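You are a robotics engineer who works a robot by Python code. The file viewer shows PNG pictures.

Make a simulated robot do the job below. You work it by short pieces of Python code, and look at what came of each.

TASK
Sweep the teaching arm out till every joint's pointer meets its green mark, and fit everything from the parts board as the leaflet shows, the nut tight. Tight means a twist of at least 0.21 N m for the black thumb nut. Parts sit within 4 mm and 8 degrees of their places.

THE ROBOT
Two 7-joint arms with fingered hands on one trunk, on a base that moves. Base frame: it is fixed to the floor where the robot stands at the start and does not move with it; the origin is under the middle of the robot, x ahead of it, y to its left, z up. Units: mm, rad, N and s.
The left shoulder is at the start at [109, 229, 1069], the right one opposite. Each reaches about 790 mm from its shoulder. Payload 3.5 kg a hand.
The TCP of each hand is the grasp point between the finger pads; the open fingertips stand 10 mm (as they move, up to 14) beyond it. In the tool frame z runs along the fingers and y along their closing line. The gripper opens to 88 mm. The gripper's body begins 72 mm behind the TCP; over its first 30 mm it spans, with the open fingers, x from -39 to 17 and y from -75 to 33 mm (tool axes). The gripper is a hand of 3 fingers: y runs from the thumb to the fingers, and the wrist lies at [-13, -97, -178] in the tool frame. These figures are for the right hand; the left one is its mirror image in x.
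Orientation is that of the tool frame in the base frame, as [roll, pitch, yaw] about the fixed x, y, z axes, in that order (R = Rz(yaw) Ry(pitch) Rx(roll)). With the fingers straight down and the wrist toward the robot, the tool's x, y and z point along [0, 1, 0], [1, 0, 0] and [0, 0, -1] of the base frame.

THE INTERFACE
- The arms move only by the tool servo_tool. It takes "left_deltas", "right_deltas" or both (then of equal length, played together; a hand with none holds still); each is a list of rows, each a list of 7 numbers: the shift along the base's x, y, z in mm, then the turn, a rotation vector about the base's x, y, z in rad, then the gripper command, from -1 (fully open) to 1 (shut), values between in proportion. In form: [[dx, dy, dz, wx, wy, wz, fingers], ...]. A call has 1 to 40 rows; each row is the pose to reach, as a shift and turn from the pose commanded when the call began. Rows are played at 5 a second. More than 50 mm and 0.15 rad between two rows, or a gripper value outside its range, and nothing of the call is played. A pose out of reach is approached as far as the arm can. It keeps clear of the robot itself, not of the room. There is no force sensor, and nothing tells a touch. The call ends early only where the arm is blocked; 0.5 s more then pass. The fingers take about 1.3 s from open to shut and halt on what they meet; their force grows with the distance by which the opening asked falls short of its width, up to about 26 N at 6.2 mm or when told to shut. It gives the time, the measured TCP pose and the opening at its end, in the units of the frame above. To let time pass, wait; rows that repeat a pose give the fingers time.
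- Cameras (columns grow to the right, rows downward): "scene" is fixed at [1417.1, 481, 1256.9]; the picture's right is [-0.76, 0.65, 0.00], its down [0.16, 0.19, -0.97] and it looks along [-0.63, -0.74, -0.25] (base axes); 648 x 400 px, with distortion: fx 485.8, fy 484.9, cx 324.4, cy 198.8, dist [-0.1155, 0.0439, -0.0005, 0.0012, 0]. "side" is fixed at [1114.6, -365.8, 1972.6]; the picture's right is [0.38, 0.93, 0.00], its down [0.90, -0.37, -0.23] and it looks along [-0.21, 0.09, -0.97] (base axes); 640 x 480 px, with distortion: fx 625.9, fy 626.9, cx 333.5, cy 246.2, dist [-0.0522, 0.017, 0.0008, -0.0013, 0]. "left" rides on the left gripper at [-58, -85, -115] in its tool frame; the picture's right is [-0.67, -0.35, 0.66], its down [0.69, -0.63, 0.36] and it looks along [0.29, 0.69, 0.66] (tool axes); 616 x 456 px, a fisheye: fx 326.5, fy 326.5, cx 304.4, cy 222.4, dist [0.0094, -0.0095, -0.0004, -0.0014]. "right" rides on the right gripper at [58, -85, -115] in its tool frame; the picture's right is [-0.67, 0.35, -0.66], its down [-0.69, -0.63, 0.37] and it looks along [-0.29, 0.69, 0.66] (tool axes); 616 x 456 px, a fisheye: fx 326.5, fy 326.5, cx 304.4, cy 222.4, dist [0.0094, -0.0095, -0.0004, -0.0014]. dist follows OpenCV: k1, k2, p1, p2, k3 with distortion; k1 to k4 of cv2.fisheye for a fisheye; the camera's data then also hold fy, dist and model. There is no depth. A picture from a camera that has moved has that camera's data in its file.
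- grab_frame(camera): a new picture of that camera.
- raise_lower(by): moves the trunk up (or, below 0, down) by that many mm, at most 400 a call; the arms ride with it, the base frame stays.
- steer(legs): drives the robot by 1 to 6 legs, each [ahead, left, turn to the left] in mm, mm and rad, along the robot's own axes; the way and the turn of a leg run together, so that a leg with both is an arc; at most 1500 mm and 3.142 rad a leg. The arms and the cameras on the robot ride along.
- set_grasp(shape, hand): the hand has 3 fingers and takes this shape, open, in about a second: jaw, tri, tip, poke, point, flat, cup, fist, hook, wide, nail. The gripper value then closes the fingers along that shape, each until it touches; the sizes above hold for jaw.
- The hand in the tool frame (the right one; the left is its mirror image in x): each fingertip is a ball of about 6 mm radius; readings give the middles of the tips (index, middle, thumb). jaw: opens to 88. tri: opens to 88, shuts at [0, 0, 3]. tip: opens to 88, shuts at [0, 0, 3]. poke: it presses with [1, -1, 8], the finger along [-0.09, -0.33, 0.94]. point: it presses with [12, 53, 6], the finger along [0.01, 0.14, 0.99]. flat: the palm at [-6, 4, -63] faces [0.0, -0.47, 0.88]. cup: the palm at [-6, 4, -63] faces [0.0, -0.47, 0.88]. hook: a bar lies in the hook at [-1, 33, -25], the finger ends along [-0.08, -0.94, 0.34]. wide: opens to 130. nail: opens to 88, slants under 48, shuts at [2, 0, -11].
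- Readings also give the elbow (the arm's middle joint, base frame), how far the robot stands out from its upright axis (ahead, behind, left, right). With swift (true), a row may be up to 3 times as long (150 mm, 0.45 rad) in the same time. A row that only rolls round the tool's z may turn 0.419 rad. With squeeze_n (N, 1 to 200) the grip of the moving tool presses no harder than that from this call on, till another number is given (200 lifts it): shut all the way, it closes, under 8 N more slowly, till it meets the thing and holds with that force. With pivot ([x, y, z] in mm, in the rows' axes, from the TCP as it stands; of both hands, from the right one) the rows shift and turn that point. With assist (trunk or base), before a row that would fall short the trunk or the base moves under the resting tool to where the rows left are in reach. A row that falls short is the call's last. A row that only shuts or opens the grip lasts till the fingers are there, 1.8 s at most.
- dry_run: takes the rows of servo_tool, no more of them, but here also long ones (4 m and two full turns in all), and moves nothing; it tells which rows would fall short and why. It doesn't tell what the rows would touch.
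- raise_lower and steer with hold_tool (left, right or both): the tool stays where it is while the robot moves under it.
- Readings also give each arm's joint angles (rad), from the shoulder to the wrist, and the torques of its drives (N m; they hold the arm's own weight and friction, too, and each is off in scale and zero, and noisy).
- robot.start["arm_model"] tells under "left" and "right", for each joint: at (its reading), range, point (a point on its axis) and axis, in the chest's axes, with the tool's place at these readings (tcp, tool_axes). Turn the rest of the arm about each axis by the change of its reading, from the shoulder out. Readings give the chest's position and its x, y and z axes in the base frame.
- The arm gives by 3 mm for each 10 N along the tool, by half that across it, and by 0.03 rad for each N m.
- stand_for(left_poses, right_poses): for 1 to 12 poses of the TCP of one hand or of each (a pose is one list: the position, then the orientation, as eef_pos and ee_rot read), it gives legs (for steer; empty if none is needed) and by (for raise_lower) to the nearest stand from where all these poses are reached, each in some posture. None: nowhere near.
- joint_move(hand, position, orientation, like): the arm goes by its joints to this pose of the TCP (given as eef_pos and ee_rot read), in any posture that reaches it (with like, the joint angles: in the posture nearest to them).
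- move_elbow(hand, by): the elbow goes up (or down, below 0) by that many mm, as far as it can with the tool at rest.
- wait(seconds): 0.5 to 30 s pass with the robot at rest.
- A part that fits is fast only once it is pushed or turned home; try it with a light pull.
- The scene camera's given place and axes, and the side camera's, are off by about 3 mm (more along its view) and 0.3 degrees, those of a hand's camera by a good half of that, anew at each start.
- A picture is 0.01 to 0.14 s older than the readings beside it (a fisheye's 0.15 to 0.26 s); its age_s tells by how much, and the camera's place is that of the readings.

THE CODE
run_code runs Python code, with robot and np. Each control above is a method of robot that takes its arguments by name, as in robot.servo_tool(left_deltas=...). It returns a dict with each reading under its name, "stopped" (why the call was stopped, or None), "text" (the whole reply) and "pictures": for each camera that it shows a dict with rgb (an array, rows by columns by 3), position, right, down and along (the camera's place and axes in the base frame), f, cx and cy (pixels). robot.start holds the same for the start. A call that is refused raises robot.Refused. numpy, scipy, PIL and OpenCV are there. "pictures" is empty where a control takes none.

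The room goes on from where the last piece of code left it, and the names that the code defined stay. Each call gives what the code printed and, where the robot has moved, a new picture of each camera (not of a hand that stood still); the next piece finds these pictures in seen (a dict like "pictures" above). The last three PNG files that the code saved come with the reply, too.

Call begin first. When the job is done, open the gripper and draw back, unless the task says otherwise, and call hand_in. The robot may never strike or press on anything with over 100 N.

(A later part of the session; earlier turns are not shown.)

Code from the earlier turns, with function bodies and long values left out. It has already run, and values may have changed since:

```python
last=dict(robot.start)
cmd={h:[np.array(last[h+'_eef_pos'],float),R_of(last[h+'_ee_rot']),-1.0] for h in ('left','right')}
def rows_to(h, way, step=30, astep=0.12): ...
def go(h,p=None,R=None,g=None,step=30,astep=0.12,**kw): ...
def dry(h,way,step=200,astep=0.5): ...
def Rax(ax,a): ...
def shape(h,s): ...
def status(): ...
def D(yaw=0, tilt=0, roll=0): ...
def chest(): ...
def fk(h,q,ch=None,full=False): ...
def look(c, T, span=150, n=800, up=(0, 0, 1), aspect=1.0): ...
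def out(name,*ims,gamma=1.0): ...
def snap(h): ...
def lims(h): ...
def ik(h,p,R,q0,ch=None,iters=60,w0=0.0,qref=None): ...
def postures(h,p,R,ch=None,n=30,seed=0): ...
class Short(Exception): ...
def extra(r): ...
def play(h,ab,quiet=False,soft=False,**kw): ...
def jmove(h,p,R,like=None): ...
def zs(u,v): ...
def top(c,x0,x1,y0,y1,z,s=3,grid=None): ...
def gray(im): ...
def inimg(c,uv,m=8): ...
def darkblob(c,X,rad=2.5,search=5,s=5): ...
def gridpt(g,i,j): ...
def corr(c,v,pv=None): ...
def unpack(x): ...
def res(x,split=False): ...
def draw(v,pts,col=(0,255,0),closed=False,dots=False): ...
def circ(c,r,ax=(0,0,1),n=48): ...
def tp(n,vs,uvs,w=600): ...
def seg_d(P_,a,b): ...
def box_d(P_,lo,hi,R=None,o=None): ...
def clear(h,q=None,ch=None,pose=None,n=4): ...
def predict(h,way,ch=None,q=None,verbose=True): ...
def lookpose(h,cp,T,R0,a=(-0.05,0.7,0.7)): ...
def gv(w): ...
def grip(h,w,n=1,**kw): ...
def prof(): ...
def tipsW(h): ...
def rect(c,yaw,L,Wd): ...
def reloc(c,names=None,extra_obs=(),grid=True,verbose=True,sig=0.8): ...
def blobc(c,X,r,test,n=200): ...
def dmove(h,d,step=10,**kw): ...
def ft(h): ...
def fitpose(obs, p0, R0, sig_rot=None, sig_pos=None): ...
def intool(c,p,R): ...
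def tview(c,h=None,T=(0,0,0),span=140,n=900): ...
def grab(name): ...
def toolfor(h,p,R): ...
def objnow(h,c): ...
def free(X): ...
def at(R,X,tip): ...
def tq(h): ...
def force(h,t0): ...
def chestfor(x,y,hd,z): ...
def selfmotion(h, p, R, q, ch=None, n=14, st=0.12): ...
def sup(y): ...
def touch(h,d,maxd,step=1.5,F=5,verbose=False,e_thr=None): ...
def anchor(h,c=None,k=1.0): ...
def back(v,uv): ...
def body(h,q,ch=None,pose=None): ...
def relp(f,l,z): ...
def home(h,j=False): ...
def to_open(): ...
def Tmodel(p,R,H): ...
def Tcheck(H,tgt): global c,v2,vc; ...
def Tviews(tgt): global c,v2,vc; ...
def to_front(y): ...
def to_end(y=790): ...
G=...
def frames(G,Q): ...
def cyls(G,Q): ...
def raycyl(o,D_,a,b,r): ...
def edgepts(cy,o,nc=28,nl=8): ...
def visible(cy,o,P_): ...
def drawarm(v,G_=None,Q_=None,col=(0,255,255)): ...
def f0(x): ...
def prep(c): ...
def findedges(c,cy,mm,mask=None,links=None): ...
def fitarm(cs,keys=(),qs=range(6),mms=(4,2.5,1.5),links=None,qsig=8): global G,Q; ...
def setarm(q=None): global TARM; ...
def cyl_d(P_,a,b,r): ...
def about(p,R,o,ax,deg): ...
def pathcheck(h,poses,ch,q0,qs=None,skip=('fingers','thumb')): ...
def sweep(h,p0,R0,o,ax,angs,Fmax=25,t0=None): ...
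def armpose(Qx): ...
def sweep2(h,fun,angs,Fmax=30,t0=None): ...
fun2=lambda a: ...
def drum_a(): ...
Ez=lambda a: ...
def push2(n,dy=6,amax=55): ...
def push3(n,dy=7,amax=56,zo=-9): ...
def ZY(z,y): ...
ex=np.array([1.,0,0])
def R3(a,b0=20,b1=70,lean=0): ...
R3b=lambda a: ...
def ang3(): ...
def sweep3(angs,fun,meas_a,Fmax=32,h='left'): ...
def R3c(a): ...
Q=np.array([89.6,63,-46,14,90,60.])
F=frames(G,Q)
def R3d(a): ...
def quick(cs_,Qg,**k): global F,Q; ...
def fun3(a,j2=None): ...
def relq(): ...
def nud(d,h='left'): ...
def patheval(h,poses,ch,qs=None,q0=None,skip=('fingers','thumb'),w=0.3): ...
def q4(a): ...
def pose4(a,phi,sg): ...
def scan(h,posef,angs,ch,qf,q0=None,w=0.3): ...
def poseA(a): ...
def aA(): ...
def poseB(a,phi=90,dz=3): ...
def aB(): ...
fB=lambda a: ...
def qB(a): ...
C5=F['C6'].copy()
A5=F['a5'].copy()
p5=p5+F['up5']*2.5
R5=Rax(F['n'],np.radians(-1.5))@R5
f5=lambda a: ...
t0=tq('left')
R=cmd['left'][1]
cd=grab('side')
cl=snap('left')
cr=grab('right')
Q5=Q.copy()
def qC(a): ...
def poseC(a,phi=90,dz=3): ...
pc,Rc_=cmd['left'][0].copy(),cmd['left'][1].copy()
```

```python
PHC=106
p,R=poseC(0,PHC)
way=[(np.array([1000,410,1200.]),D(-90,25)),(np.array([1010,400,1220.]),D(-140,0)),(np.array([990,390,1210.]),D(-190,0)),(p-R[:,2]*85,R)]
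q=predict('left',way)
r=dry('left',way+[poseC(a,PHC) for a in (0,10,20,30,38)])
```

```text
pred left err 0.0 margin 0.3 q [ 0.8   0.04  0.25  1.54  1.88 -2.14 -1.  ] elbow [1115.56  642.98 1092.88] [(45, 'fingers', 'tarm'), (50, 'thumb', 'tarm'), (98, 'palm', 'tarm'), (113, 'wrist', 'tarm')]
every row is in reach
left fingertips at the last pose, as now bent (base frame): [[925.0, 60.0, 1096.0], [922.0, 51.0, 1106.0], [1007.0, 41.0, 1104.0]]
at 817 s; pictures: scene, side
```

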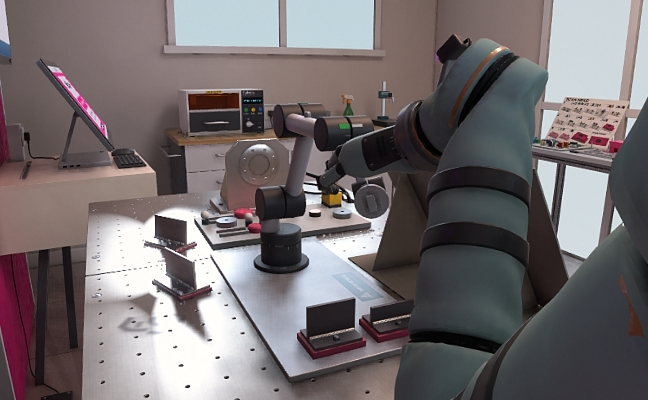

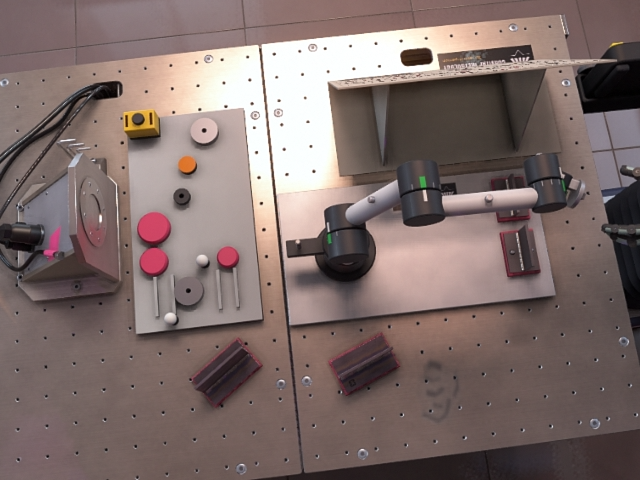

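```python
play('left',rows_to('left',way)); 
go('left',p-R[:,2]*45,step=15); cl=snap('left'); anchor('left',cl,0.7)
t0=tq('left')
go('left',p-R[:,2]*15,step=12); go('left',p,step=8); print(force('left',t0),clear('left'))
t0=tq('left')
grip('left',20,2,squeeze_n=22); ft('left'); print(force('left',t0))
fC=lambda a:poseC(a,PHC)
sweep3([4,8,13,18,23,28,32,34],fC,lambda:0,Fmax=16)
cd=grab('side'); cl=snap('left'); cr=grab('right'); cs=grab('scene')
quick([cd,cr,cl],qC(31)); print(relq())
out('a',drawarm(look(cl,F['C6'],200,600)),look(cr,F['W5']+F['a5']*40,120,600),look(cs,F['W'],200,600))
```

```text
left at [ 958.47  361.04 1158.8 ] err [-1.27  0.28 -0.69] rerr [ 0.04  0.17 -0.1 ] w 74.8 t 824.8
left at [ 939.32  338.12 1133.3 ] err [-0.02  0.09 -0.36] rerr [ 0.16  0.18 -0.14] w 74.8 t 825.9
left at [ 923.77  322.99 1113.1 ] err [-0.26  1.99 -1.19] rerr [0.16 0.12 0.03] w 74.8 t 827.4
left at [ 916.85  313.32 1103.2 ] err [ 0.47  0.85 -1.41] rerr [0.14 0.04 0.05] w 74.8 t 828.1
[0.33 0.27 1.32] [(9, 'fingers', 'tarm'), (15, 'thumb', 'tarm'), (20, 'palm', 'tarm'), (44, 'wrist', 'tarm')]
left at [ 916.48  313.53 1103.6 ] err [ 0.1   1.06 -1.01] rerr [0.13 0.   0.15] w 32.4 t 829.8
left tips [[-5.3, 22.7, 3.1], [9.4, 23.0, 4.4], [-0.2, -25.0, 3.3]] w 32.4 tq [17.49, 3.7, 2.51, 5.97, 0.2, 0.34, 0.01]
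[ 1.38 -0.54 -1.18]
4 0 F [ 3. -2.  1.] Ft -3.3 err [ 0.3  0.2 -1.6] w 31.3
8 0 F [3. 1. 1.] Ft -2.0 err [ 0.2  0.3 -1.7] w 31.0
13 0 F [3. 0. 3.] Ft -2.5 err [-1.1 -0.5 -1.2] w 31.1
18 0 F [ 1. -2.  1.] Ft -1.6 err [-1.  -0.4 -1.2] w 31.2
23 0 F [-0. -2. -1.] Ft -0.1 err [-1.8 -0.9 -2.2] w 31.2
28 0 F [2. 1. 2.] Ft -1.9 err [-1.9 -1.  -2.1] w 31.1
32 0 F [-1. -2. -1.] Ft 0.5 err [-0.8 -0.7 -1.2] w 31.1
34 0 F [ 1. -2. -2.] Ft -0.6 err [-0.6 -0.4 -1.3] w 31.1
Q [ 89.58  59.8   -1.18 -60.75   2.38  60.86] n [511, 583, 434] med res px 0.38
[ 89.6  59.8 -61.  -59.6   2.4  60.9]
at 835 s; pictures: scene, left, side, a.png
```

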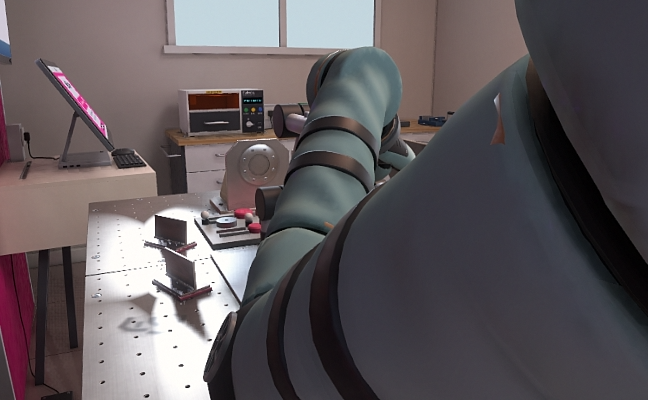

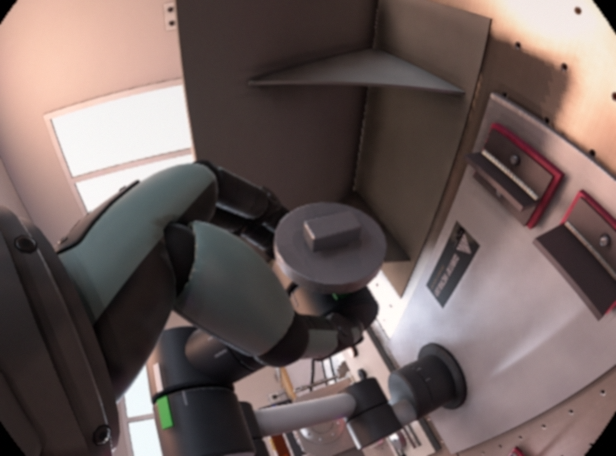

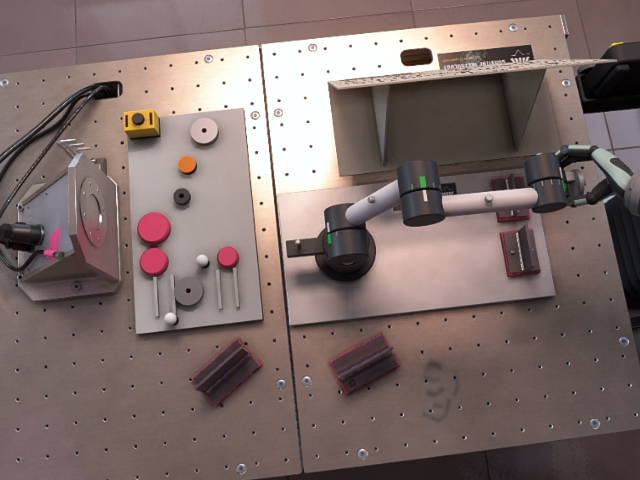

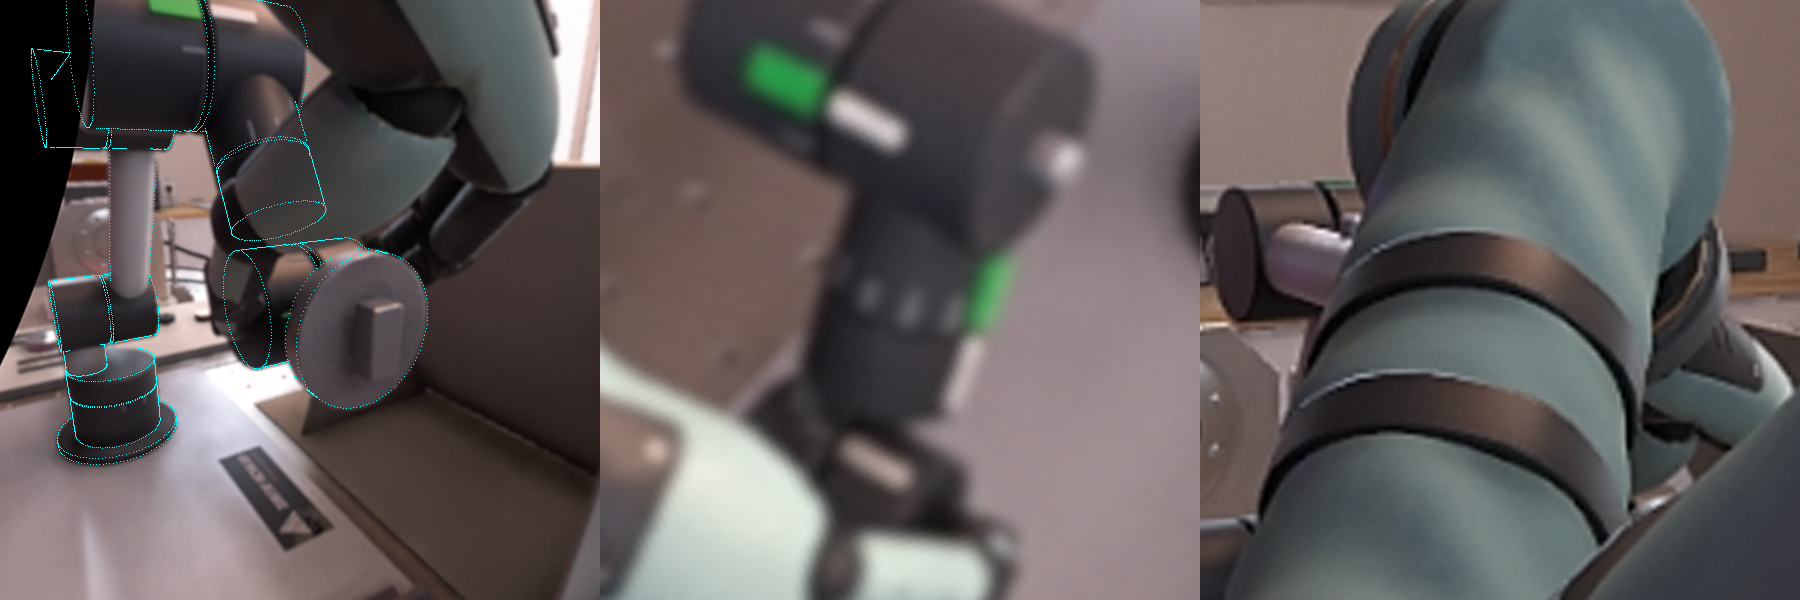

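```python
sweep3([36,37.5],fC,lambda:0)
cd=grab('side'); cl=snap('left'); cr=grab('right'); TENV=[cl]
quick([cd,cr,cl],Q); print(relq())
sweep3([34],fC,lambda:0)
grip('left',76,2); t0=tq('left')
R=cmd['left'][1]; dmove('left',-R[:,2]*25,step=10); print(force('left',t0)); TENV.append(snap('left'))
dmove('left',-R[:,2]*30,step=15); TENV.append(snap('left'))
dmove('left',-R[:,2]*30,step=15); cl=snap('left'); TENV.append(cl)
cd=grab('side'); cr=grab('right')
quick([cd,cr]+TENV[1:],Q); print(relq())
out('a',*[drawarm(look(c,F['F'],110,450)) for c in TENV])
```

```text
36 0 F [-0. -3. -3.] Ft 0.7 err [-0.8 -0.4 -1.3] w 31.1
37.5 0 F [ 1. -3. -1.] Ft -0.8 err [-0.7 -0.5 -1.1] w 31.1
Q [ 89.67  59.76  -0.8  -60.85  -0.46  60.55] n [513, 593, 437] med res px 0.36
[ 89.7  59.8 -60.6 -60.   -0.5  60.5]
34 0 F [-0. -3. -3.] Ft 0.2 err [-0.4 -0.5 -1.2] w 30.8
left at [ 914.02  313.77 1104.  ] err [-0.49  0.86 -0.85] rerr [ 0.12 -0.06  0.04] w 76.2 t 838.4
left at [ 913.58  330.28 1122.2 ] err [-0.12 -0.04 -0.58] rerr [0.12 0.02 0.18] w 76.2 t 839.5
[ 0.22 -0.55 -0.9 ]
left at [ 910.   353.8 1143.6] err [-2.73  2.58 -0.68] rerr [0.01 0.02 0.13] w 76.2 t 840.7
left at [ 910.63  374.25 1165.2 ] err [-1.14  2.14 -0.59] rerr [0.12 0.06 0.2 ] w 76.2 t 842.0
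Q [ 89.54  59.64  -0.69 -61.01  -2.55  61.03] n [522, 613, 462, 480, 487] med res px 0.37
[ 89.5  59.6 -60.3 -60.3  -2.5  61. ]
at 843 s; pictures: scene, left, side, a.png
```

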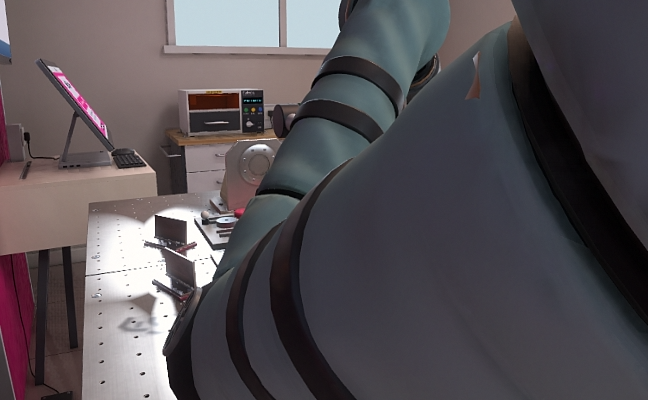

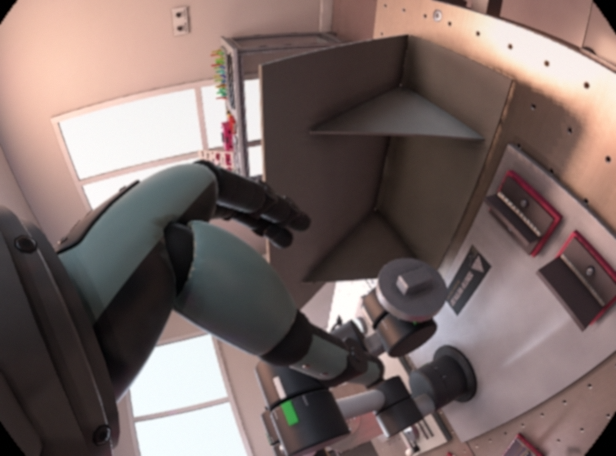

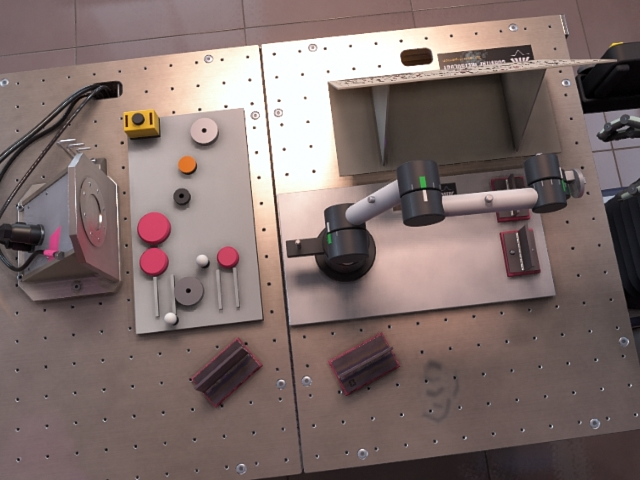

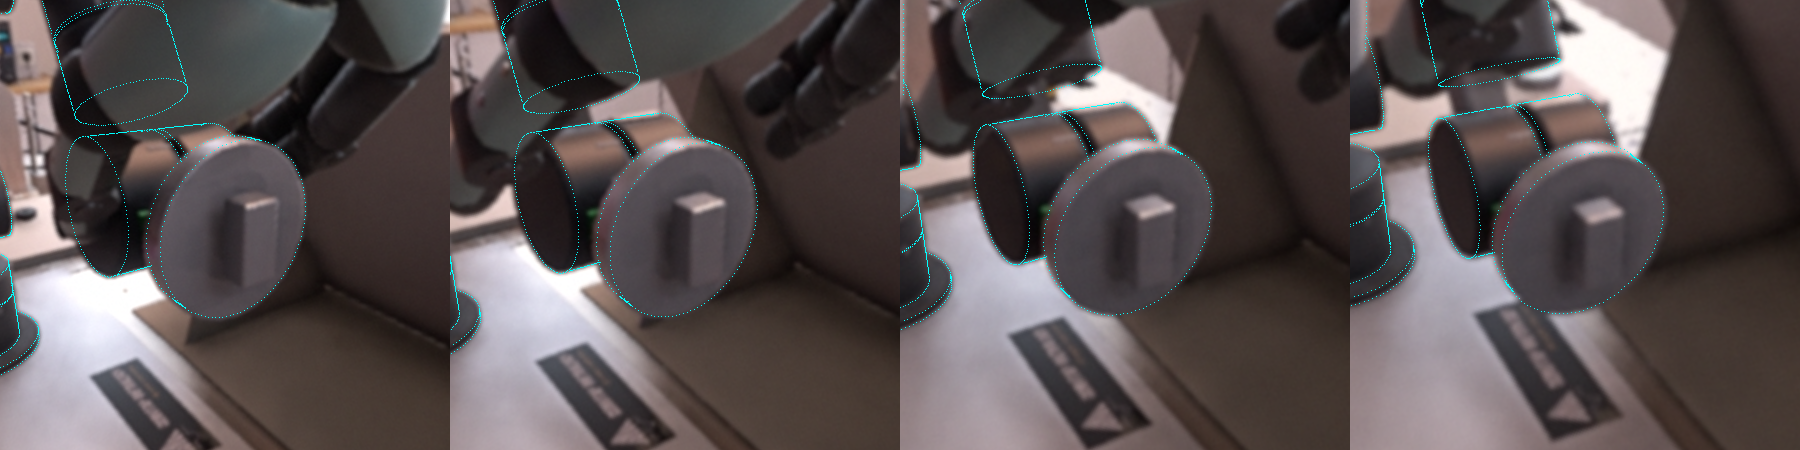

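```python
Q[4]=-1.0; F=frames(G,Q); Q6=Q.copy()
def qD(a): return Q6-[0,0,0,0,0,a]
def poseD(a):
    f_=frames(G,qD(a)); c=f_['F']+f_['f']*2.9; tg=np.cross(f_['f'],f_['a6'])
    R=ZY(f_['a6'],-np.cross(f_['a6'],f_['f'])*(-1))
    if R[:,1]@(frames(G,qD(a+1))['F']-f_['F'])<0: R=ZY(f_['a6'],-R[:,1])
    return c-R[:,0]*1.2-R[:,2]*1.0,R
print(poseD(0),poseD(90))
print(scan('left',poseD,[0,15,30,45,60,75,90,100],None,qD))
p,R=poseD(0)
way=[(np.array([960,400,1200.]),D(-180,0)),(np.array([1020,400,1220.]),D(-130,0)),(np.array([1050,380,1210.]),ZY([-0.8,0,-0.6],[0,-1,-0.3])),(np.array([1030,360,1150.]),ZY(-ex,[0,-0.6,-0.8])),(p-R[:,2]*85,R)]
q=predict('left',way)
r=dry('left',way+[poseD(a) for a in (0,15,30,45,60,75,90,100)])
```

```text
(array([ 915.16,  340.4 , 1103.42]), array([[-0.01,  0.01, -1.  ],
       [ 1.  ,  0.  , -0.01],
       [ 0.  , -1.  , -0.01]])) (array([ 915.66,  308.45, 1071.45]), array([[ 0.01,  0.01, -1.  ],
       [ 0.  , -1.  , -0.01],
       [-1.  , -0.  , -0.01]]))
0:m0.6/q6-1.3/c39 15:m0.8/q6-1.2/c42 30:m1.0/q6-1.0/c51 45:m1.0/q6-0.8/c65 60:m0.9/q6-0.7/c71 75:m0.8/q6-0.6/c71 90:m0.6/q6-0.7/c71 100:m0.5/q6-0.8/c60
pred left err 0.0 margin 0.51 q [ 0.89  0.61 -0.46  1.17  2.24 -1.72  2.49] elbow [1252.26  628.77 1159.06] [(48, 'fingers', 'tarm'), (58, 'thumb', 'tarm'), (86, 'fingers', 'tees'), (105, 'palm', 'tarm')]
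every row is in reach
left fingertips at the last pose, as now bent (base frame): [[948.0, 2.0, 1084.0], [949.0, -1.0, 1070.0], [973.0, 85.0, 1064.0]]
at 843 s; pictures: scene, side
```

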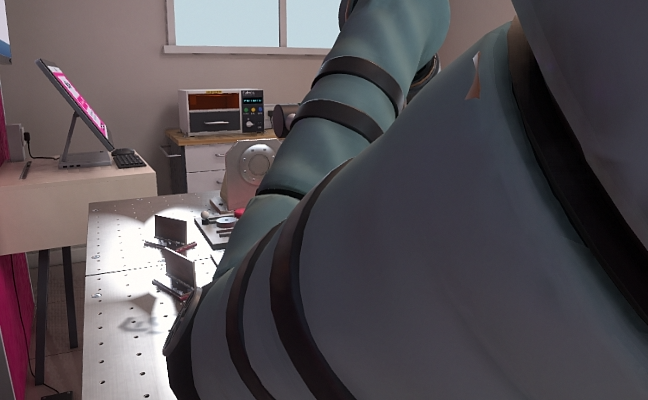

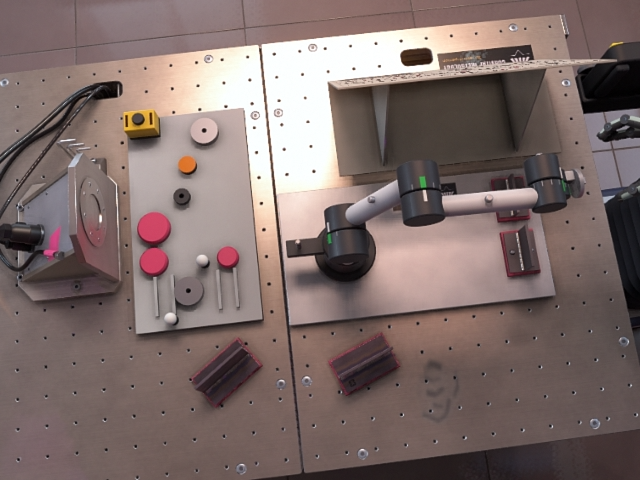

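```python
play('left',rows_to('left',way)); 
go('left',p-R[:,2]*45,g=gv(64),step=15); cl=snap('left'); anchor('left',cl,0.7); c1=cl
t0=tq('left')
go('left',p-R[:,2]*15,step=12); go('left',p,step=8); print(force('left',t0),clear('left'))
cl=snap('left'); cr=grab('right'); cd=grab('side')
quick([cd,cr,cl,c1],Q); print(relq())
tw=tipsW('left'); print('tips rel flange (f, a6, z)',[( round((t-F['F'])@F['f'],1),round((t-F['F'])@F['a6'],1),round((t-F['F'])[2],1)) for t in tw])
out('a',drawarm(look(cl,F['F'],150,600)),drawarm(look(cr,F['F'],150,600)),drawarm(look(cd,F['F'],150,600)))
```

```text
left at [1001.35  341.54 1104.8 ] err [1.19 0.53 0.66] rerr [0.15 0.02 0.25] w 76.2 t 851.0
left at [ 960.07  342.99 1102.5 ] err [-0.08  2.27 -1.3 ] rerr [ 0.04 -0.1   0.37] w 58.2 t 852.1
left at [ 931.34  340.95 1104.4 ] err [1.18 0.44 0.85] rerr [ 0.06 -0.11  0.03] w 64.4 t 853.6
left at [ 913.55  340.25 1104.2 ] err [-1.61 -0.15  0.78] rerr [ 0.01 -0.11  0.03] w 64.4 t 854.3
[-0.29 -0.02 -0.22] [(1, 'fingers', 'tarm'), (9, 'thumb', 'tarm'), (31, 'palm', 'tarm'), (38, 'cam', 'tarm')]
Q [ 89.63  59.64  -1.12 -60.61  -3.12  59.91] n [516, 602, 254, 273] med res px 0.37
[ 89.6  59.6 -60.8 -59.5  -3.1  59.9]
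tips rel flange (f, a6, z) [(np.float64(-3.3), np.float64(2.4), np.float64(-35.7)), (np.float64(11.2), np.float64(1.7), np.float64(-35.5)), (np.float64(0.9), np.float64(1.3), np.float64(41.0))]
at 855 s; pictures: scene, left, side, a.png
```

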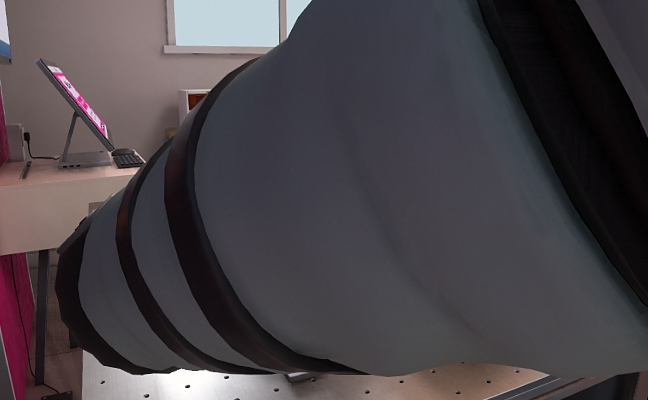

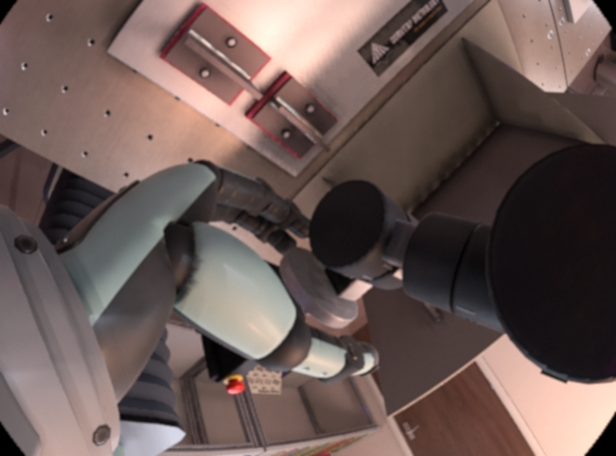

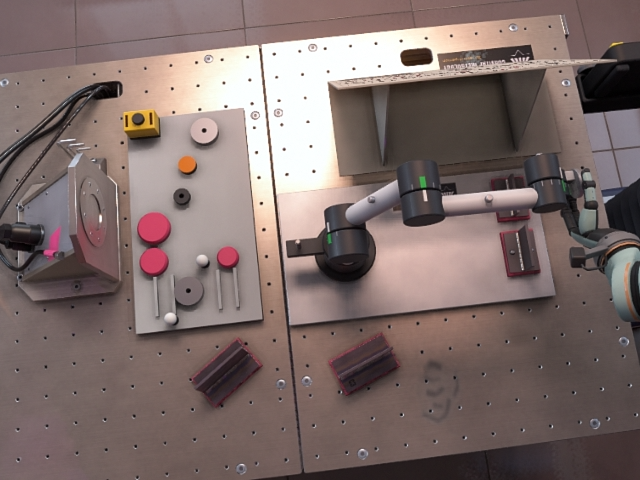

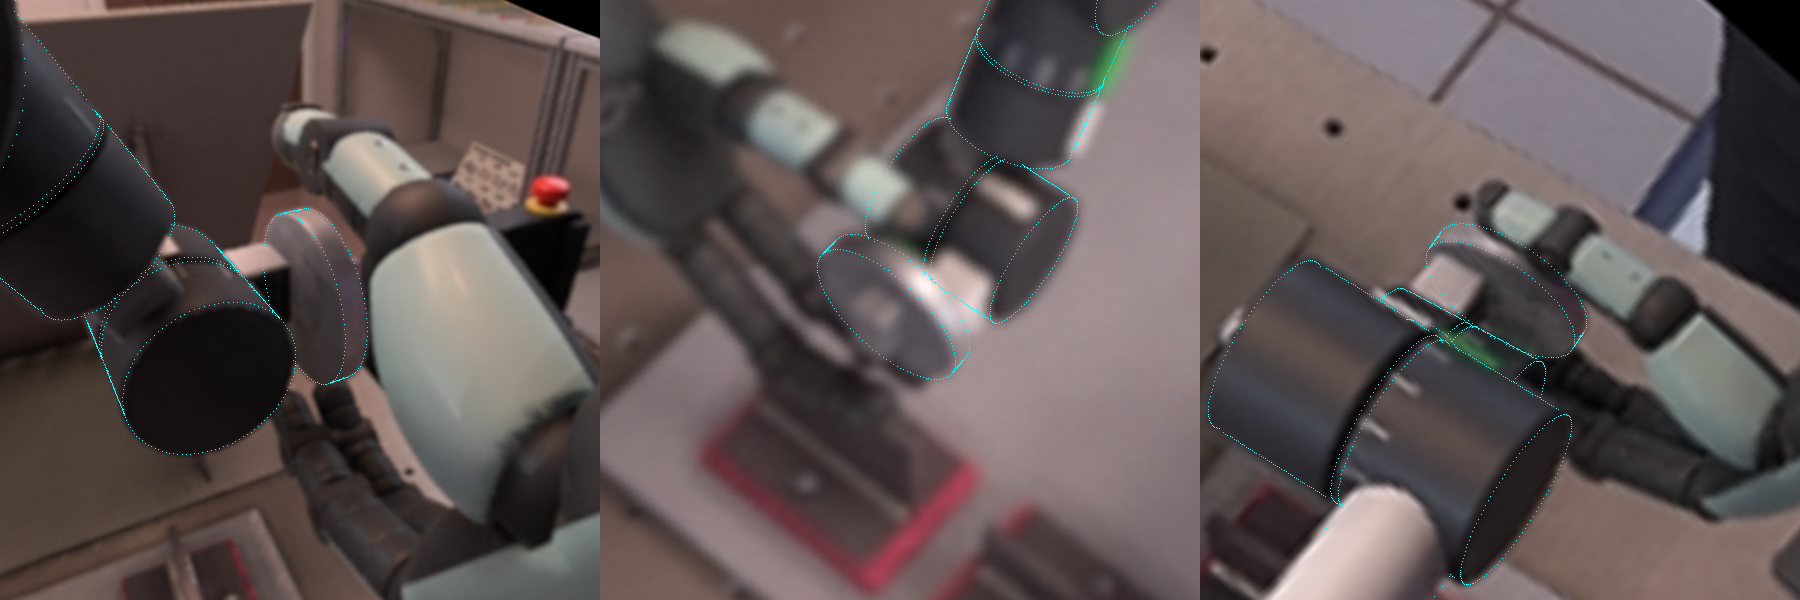

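```python
Q6=Q.copy()
def qD(a): return Q6+[0,0,0,0,np.interp(a,[0,40,90],[0,3,4.5]),-a]
def poseD(a):
    f_=frames(G,qD(a)); c=f_['F']+f_['f']*2.9
    R=ZY(f_['a6'],np.cross(f_['f'],f_['a6']))
    if R[:,1]@(frames(G,qD(a+1))['F']-f_['F'])<0: R=ZY(f_['a6'],-R[:,1])
    return c-R[:,0]*0.5-R[:,2]*1.5,R
go('left',*poseD(0)); t0=tq('left')
grip('left',25,2,squeeze_n=12); ft('left'); print(force('left',t0))
sweep3([5,10,16,23,30,37,44],poseD,lambda:0,Fmax=16)
cl=snap('left'); cr=grab('right'); cd=grab('side')
quick([cd,cr,cl],qD(40)); print(relq()); ft('left')
out('a',drawarm(look(cl,F['F'],150,600)),drawarm(look(cr,F['F'],150,600)))
```

```text
left at [ 912.45  341.18 1101.  ] err [-1.62 -0.4  -1.02] rerr [-0.12  0.03 -0.47] w 64.4 t 856.0
left at [ 911.34  341.8  1103.8 ] err [-2.74  0.22  1.78] rerr [-0.24  0.02 -0.29] w 31.0 t 857.7
left tips [[-5.0, 19.3, 2.6], [9.1, 17.7, 1.8], [0.0, -24.7, 2.1]] w 31.0 tq [15.61, 5.64, 2.74, 3.96, -0.03, -0.27, 0.08]
[ 2.4   2.79 -3.35]
5 0 F [ 3.  2. -5.] Ft 5.5 err [-4.1  0.6  2. ] w 28.4
10 0 F [ 4.  2. -6.] Ft 6.0 err [-2.1 -1.3  1.7] w 28.0
16 0 F [ 7.  5. -2.] Ft 0.8 err [-2.6 -0.   1.1] w 27.9
23 0 F [ 1.  3. -6.] Ft 4.5 err [-2.2 -1.6  0.9] w 27.1
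30 0 F [ 4.  6. -5.] Ft 0.9 err [-0.3 -2.3  1.2] w 27.2
37 0 F [ 3.  5. -7.] Ft 2.4 err [-1.7  0.3  1.2] w 27.2
44 0 F [ 1.  4. -6.] Ft 1.5 err [-2.4  1.8  0.4] w 27.1
Q [ 89.61  59.43  -1.47 -64.2   -2.09  24.87] n [484, 604, 314] med res px 0.37
[ 89.6  59.4 -60.9 -62.7  -2.1  24.9]
left tips [[-5.5, 15.9, 3.0], [9.1, 15.1, 2.0], [-0.7, -24.4, 3.0]] w 27.1 tq [12.85, 4.25, 2.48, 3.66, -0.33, -0.25, -0.32]
at 864 s; pictures: scene, left, side, a.png
```

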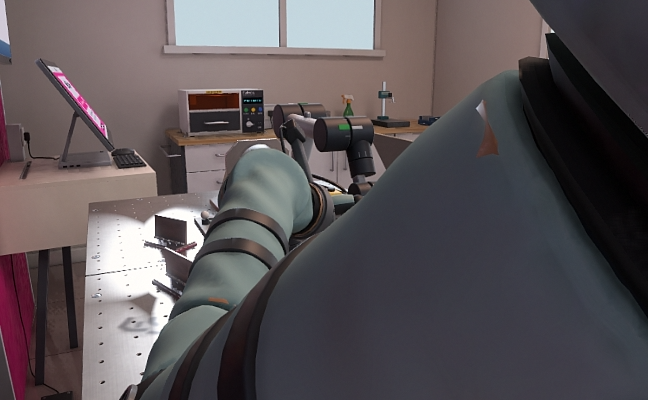

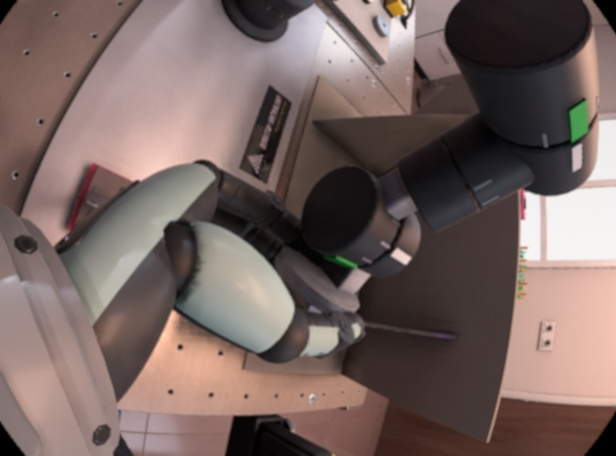

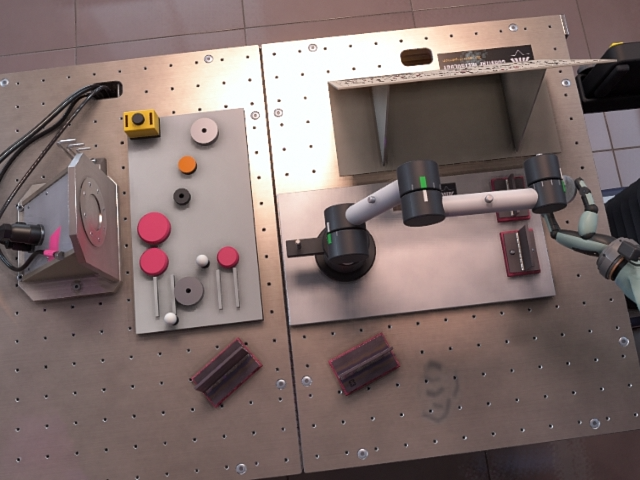

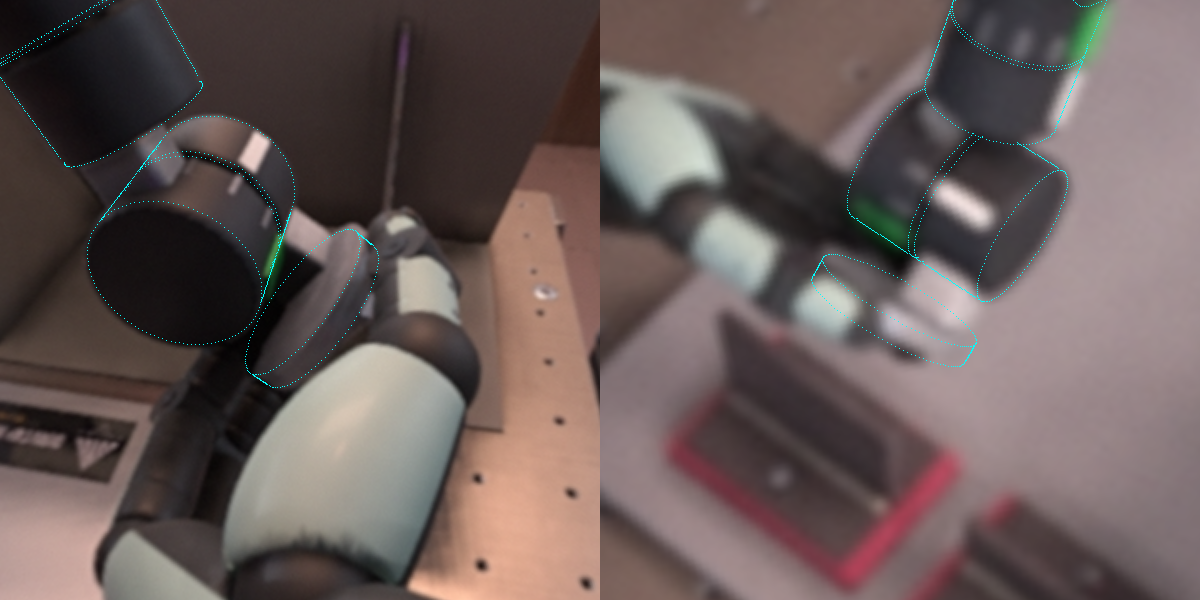

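```python
grip('left',72,2); 
cl=snap('left'); cr=grab('right'); cd=grab('side')
quick([cd,cr,cl],Q); print(relq())
QN=np.array([89.65,59.8,-0.6,-60.4,0,0.])
def poseE(q6,Qb=None,xo=8):
    q_=(QN if Qb is None else Qb).copy(); q_[5]=q6; f_=frames(G,q_); f=f_['f']; t=np.cross(f,f_['a6'])
    q2=q_.copy(); q2[5]-=1
    if t@(frames(G,q2)['F']-f_['F'])<0: t=-t
    T_=f_['C6']+f*32.5-t*26.6-f_['a6']*xo; M_=f_['C6']+f*7+t*24.7-f_['a6']*xo
    R=ZY(f_['a6'],M_-T_); c=(T_+M_)/2
    return c-R[:,2]*3,R,np.linalg.norm(M_-T_)
p,R,d=poseE(Q[5],Q); print(p,R,d,cmd['left'][0])
print(scan('left',lambda a:poseE(a)[:2],[25,10,-5,-20,-30,-40],None,lambda a:np.r_[QN[:5],a],q0=last['left_joint angles']))
t0=tq('left')
go('left',p,R,gv(76),step=5,astep=0.08); print(force('left',t0))
cl=snap('left'); cr=grab('right')
out('a',drawarm(look(cl,F['F'],150,600)),drawarm(look(cr,F['F'],150,600)))
```

```text
left at [ 915.46  332.79 1078.4 ] err [-0.09  0.67 -1.04] rerr [-0.11 -0.37 -0.32] w 71.0 t 865.4
Q [ 89.41  59.47  -1.64 -64.43  -1.94  29.21] n [477, 609, 322] med res px 0.39
[ 89.4  59.5 -61.1 -62.8  -1.9  29.2]
[ 926.29  321.15 1087.44] [[ 0.    0.02 -1.  ]
 [ 0.47 -0.88 -0.02]
 [-0.88 -0.47 -0.01]] 57.28821868412391 [ 915.55  332.12 1079.44]
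25:m0.7/q6-0.9/c78 10:m0.7/q6-0.8/c78 -5:m0.6/q6-0.9/c78 -20:m0.5/q6-1.0/c70 -30:m0.4/q6-1.2/c61 -40:m0.4/q6-1.3/c54
left at [ 925.58  320.28 1087.6 ] err [-0.71 -0.87  0.16] rerr [-0.22 -0.12  0.02] w 74.6 t 867.1
[ 0.99  2.51 -0.29]
at 868 s; pictures: scene, left, side, a.png
```

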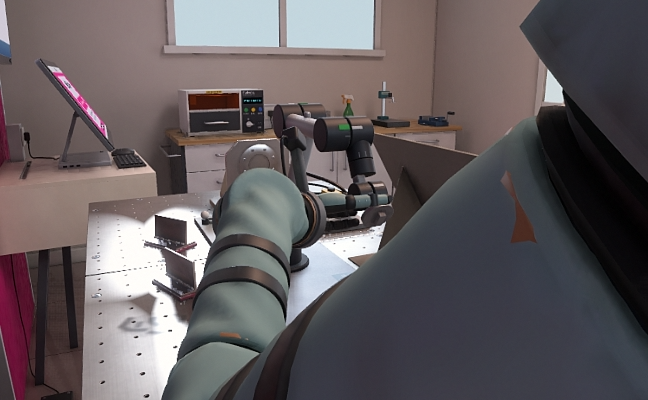

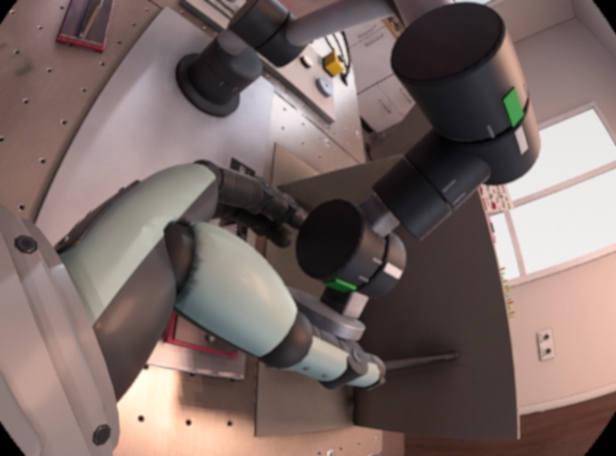

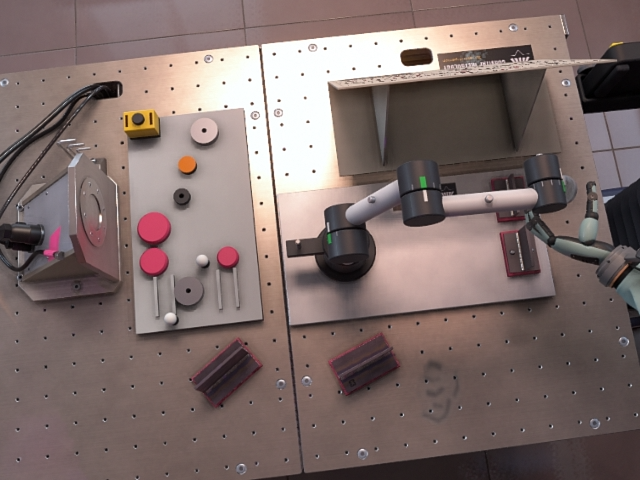

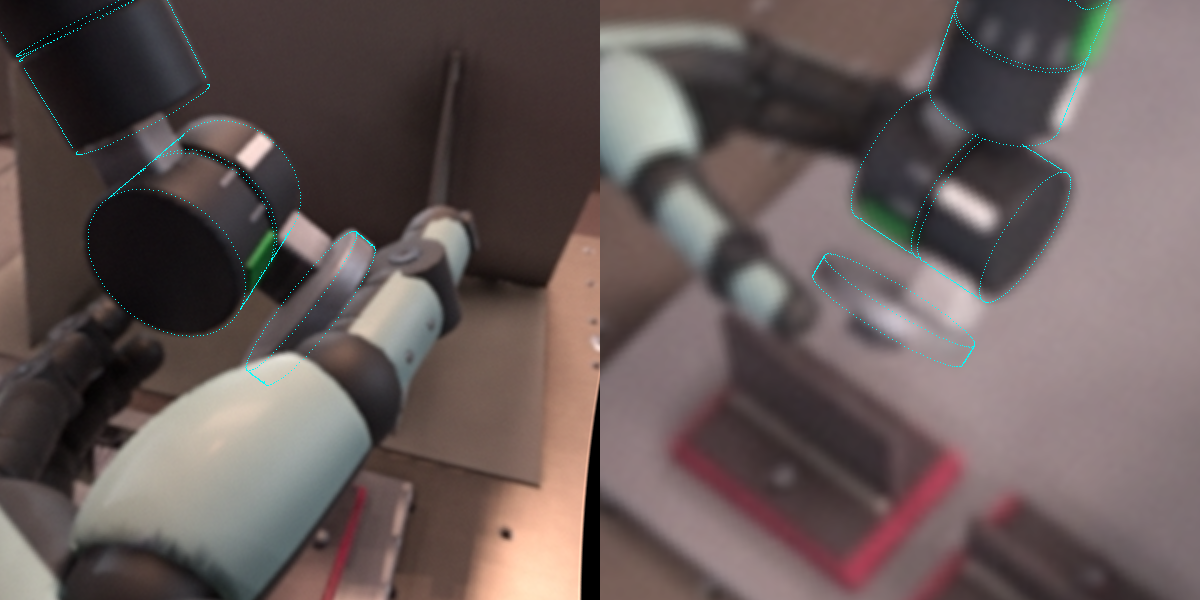

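```python
Qe=Q.copy()
grip('left',44,2,squeeze_n=14); ft('left'); print(force('left',t0))
def fE(a):
    k=min(max(a,0)/15,1); return poseE(Qe[5]-a,Qe*(1-k)+QN*k)[:2]
sweep3([5,10,15,20,26,32],fE,lambda:0,Fmax=16)
cl=snap('left'); cr=grab('right'); cd=grab('side')
quick([cd,cr,cl],np.r_[QN[:5],0]); print(relq()); ft('left')
out('a',drawarm(look(cl,F['F'],150,600)),drawarm(look(cr,F['F'],150,600)))
```

```text
left at [ 925.85  320.77 1087.7 ] err [-0.44 -0.38  0.26] rerr [0.01 0.01 0.11] w 43.2 t 869.9
left tips [[-4.8, 27.7, 4.1], [8.9, 26.6, 3.1], [-1.0, -28.7, 2.3]] w 43.2 tq [16.44, 3.04, 2.7, 8.42, 0.41, 0.58, -0.06]
[1.79 6.19 2.46]
5 0 F [1. 6. 5.] Ft 7.3 err [-1.5 -0.  -0.9] w 44.0
10 0 F [ 1.  7. 10.] Ft 11.0 err [-0.1 -2.4 -2.6] w 43.4
15 0 F [-1.  6. 12.] Ft -4.5 err [-1.6 -2.2 -1.6] w 45.7
20 0 F [-4.  2. 12.] Ft -9.1 err [-1.7 -0.2 -2.8] w 41.9
26 0 F [-3.  5.  6.] Ft -7.5 err [-0.5 -0.4  0.4] w 45.3
32 0 F [-4.  3.  7.] Ft -6.3 err [-0.8 -0.  -0. ] w 44.3
Q [ 89.67  59.82  -0.57 -62.34   0.18  -1.2 ] n [472, 598, 538] med res px 0.38
[ 89.7  59.8 -60.4 -61.8   0.2  -1.2]
left tips [[-3.4, 29.2, 3.0], [9.4, 24.8, 2.2], [-3.9, -29.9, 3.2]] w 44.3 tq [20.07, 0.34, 2.46, 10.65, 0.8, 0.64, -0.23]
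at 874 s; pictures: scene, left, side, a.png
```

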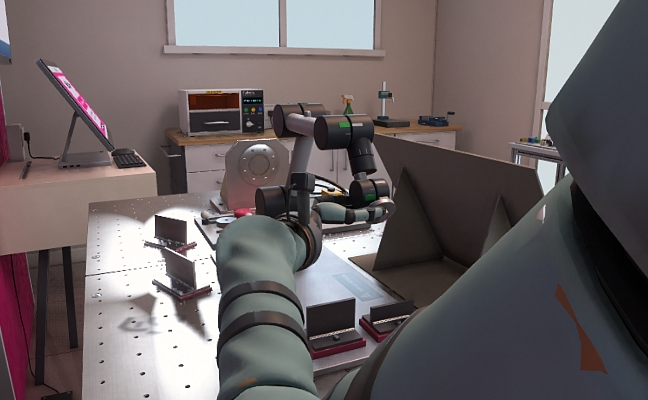

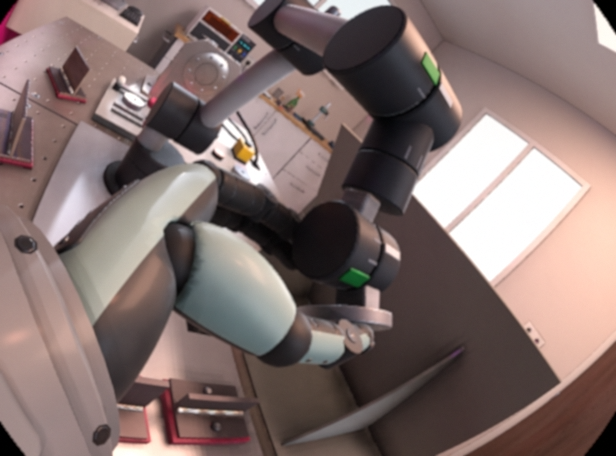

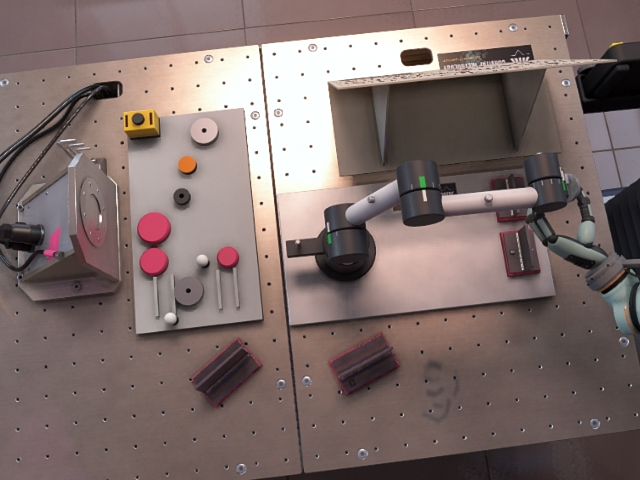

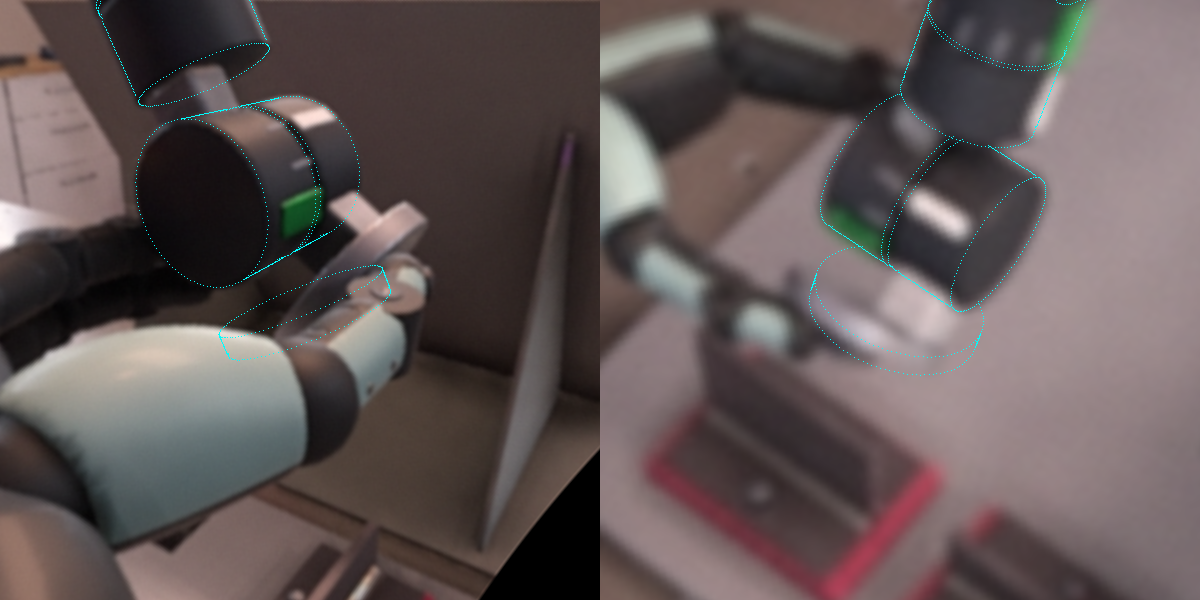

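```python
grip('left',76,2); t0=tq('left')
dmove('left',[35,0,0],step=10); print(force('left',t0))
cl=snap('left'); cr=grab('right'); cd=grab('side'); cs=grab('scene')
quick([cd,cr,cl],np.r_[QN[:3],-62,0,28]); print(relq())
def poseW(q6,Qb=None,xo=9):
    q_=(QN if Qb is None else Qb).copy(); q_[5]=q6; f_=frames(G,q_); f=f_['f']; t=np.cross(f,f_['a6'])
    q2=q_.copy(); q2[5]-=1
    if t@(frames(G,q2)['F']-f_['F'])<0: t=-t
    an=np.radians(36); R=ZY(f_['a6'],np.cos(an)*t+np.sin(an)*f)
    T_=f_['C6']+f*24.0-t*16.5-f_['a6']*xo
    return T_-R@np.array([0,-19,3.]),R
p,R=poseW(Q[5],Q); print(p,R)
print(scan('left',lambda a:poseW(a),[28,10,-5,-20,-30,-45],None,lambda a:np.r_[QN[:5],a],q0=last['left_joint angles']))
out('a',drawarm(look(cl,F['F'],150,600)),drawarm(look(cr,F['F'],150,600)),drawarm(look(cs,F['F'],150,600)))
```

```text
left at [ 923.36  319.65 1088.3 ] err [-1.92  1.2   1.1 ] rerr [ 0.15 -0.19 -0.01] w 74.6 t 876.0
left at [ 959.54  318.2  1087.4 ] err [-0.74 -0.25  0.2 ] rerr [ 0.15 -0.19 -0.01] w 74.4 t 877.3
[ 1.14 -1.06  0.46]
Q [ 89.55  59.85  -0.78 -61.45   0.48  28.58] n [476, 613, 570] med res px 0.4
[ 89.6  59.8 -60.6 -60.7   0.5  28.6]
[ 927.12  337.21 1084.97] [[ 0.02 -0.   -1.  ]
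 [ 1.    0.05  0.02]
 [ 0.05 -1.    0.  ]]
28:m0.5/q6-1.6/c50 10:m0.8/q6-1.3/c51 -5:m0.9/q6-1.2/c56 -20:m0.8/q6-1.0/c64 -30:m0.8/q6-0.9/c70 -45:m0.7/q6-0.8/c78
at 878 s; pictures: scene, left, side, a.png
```

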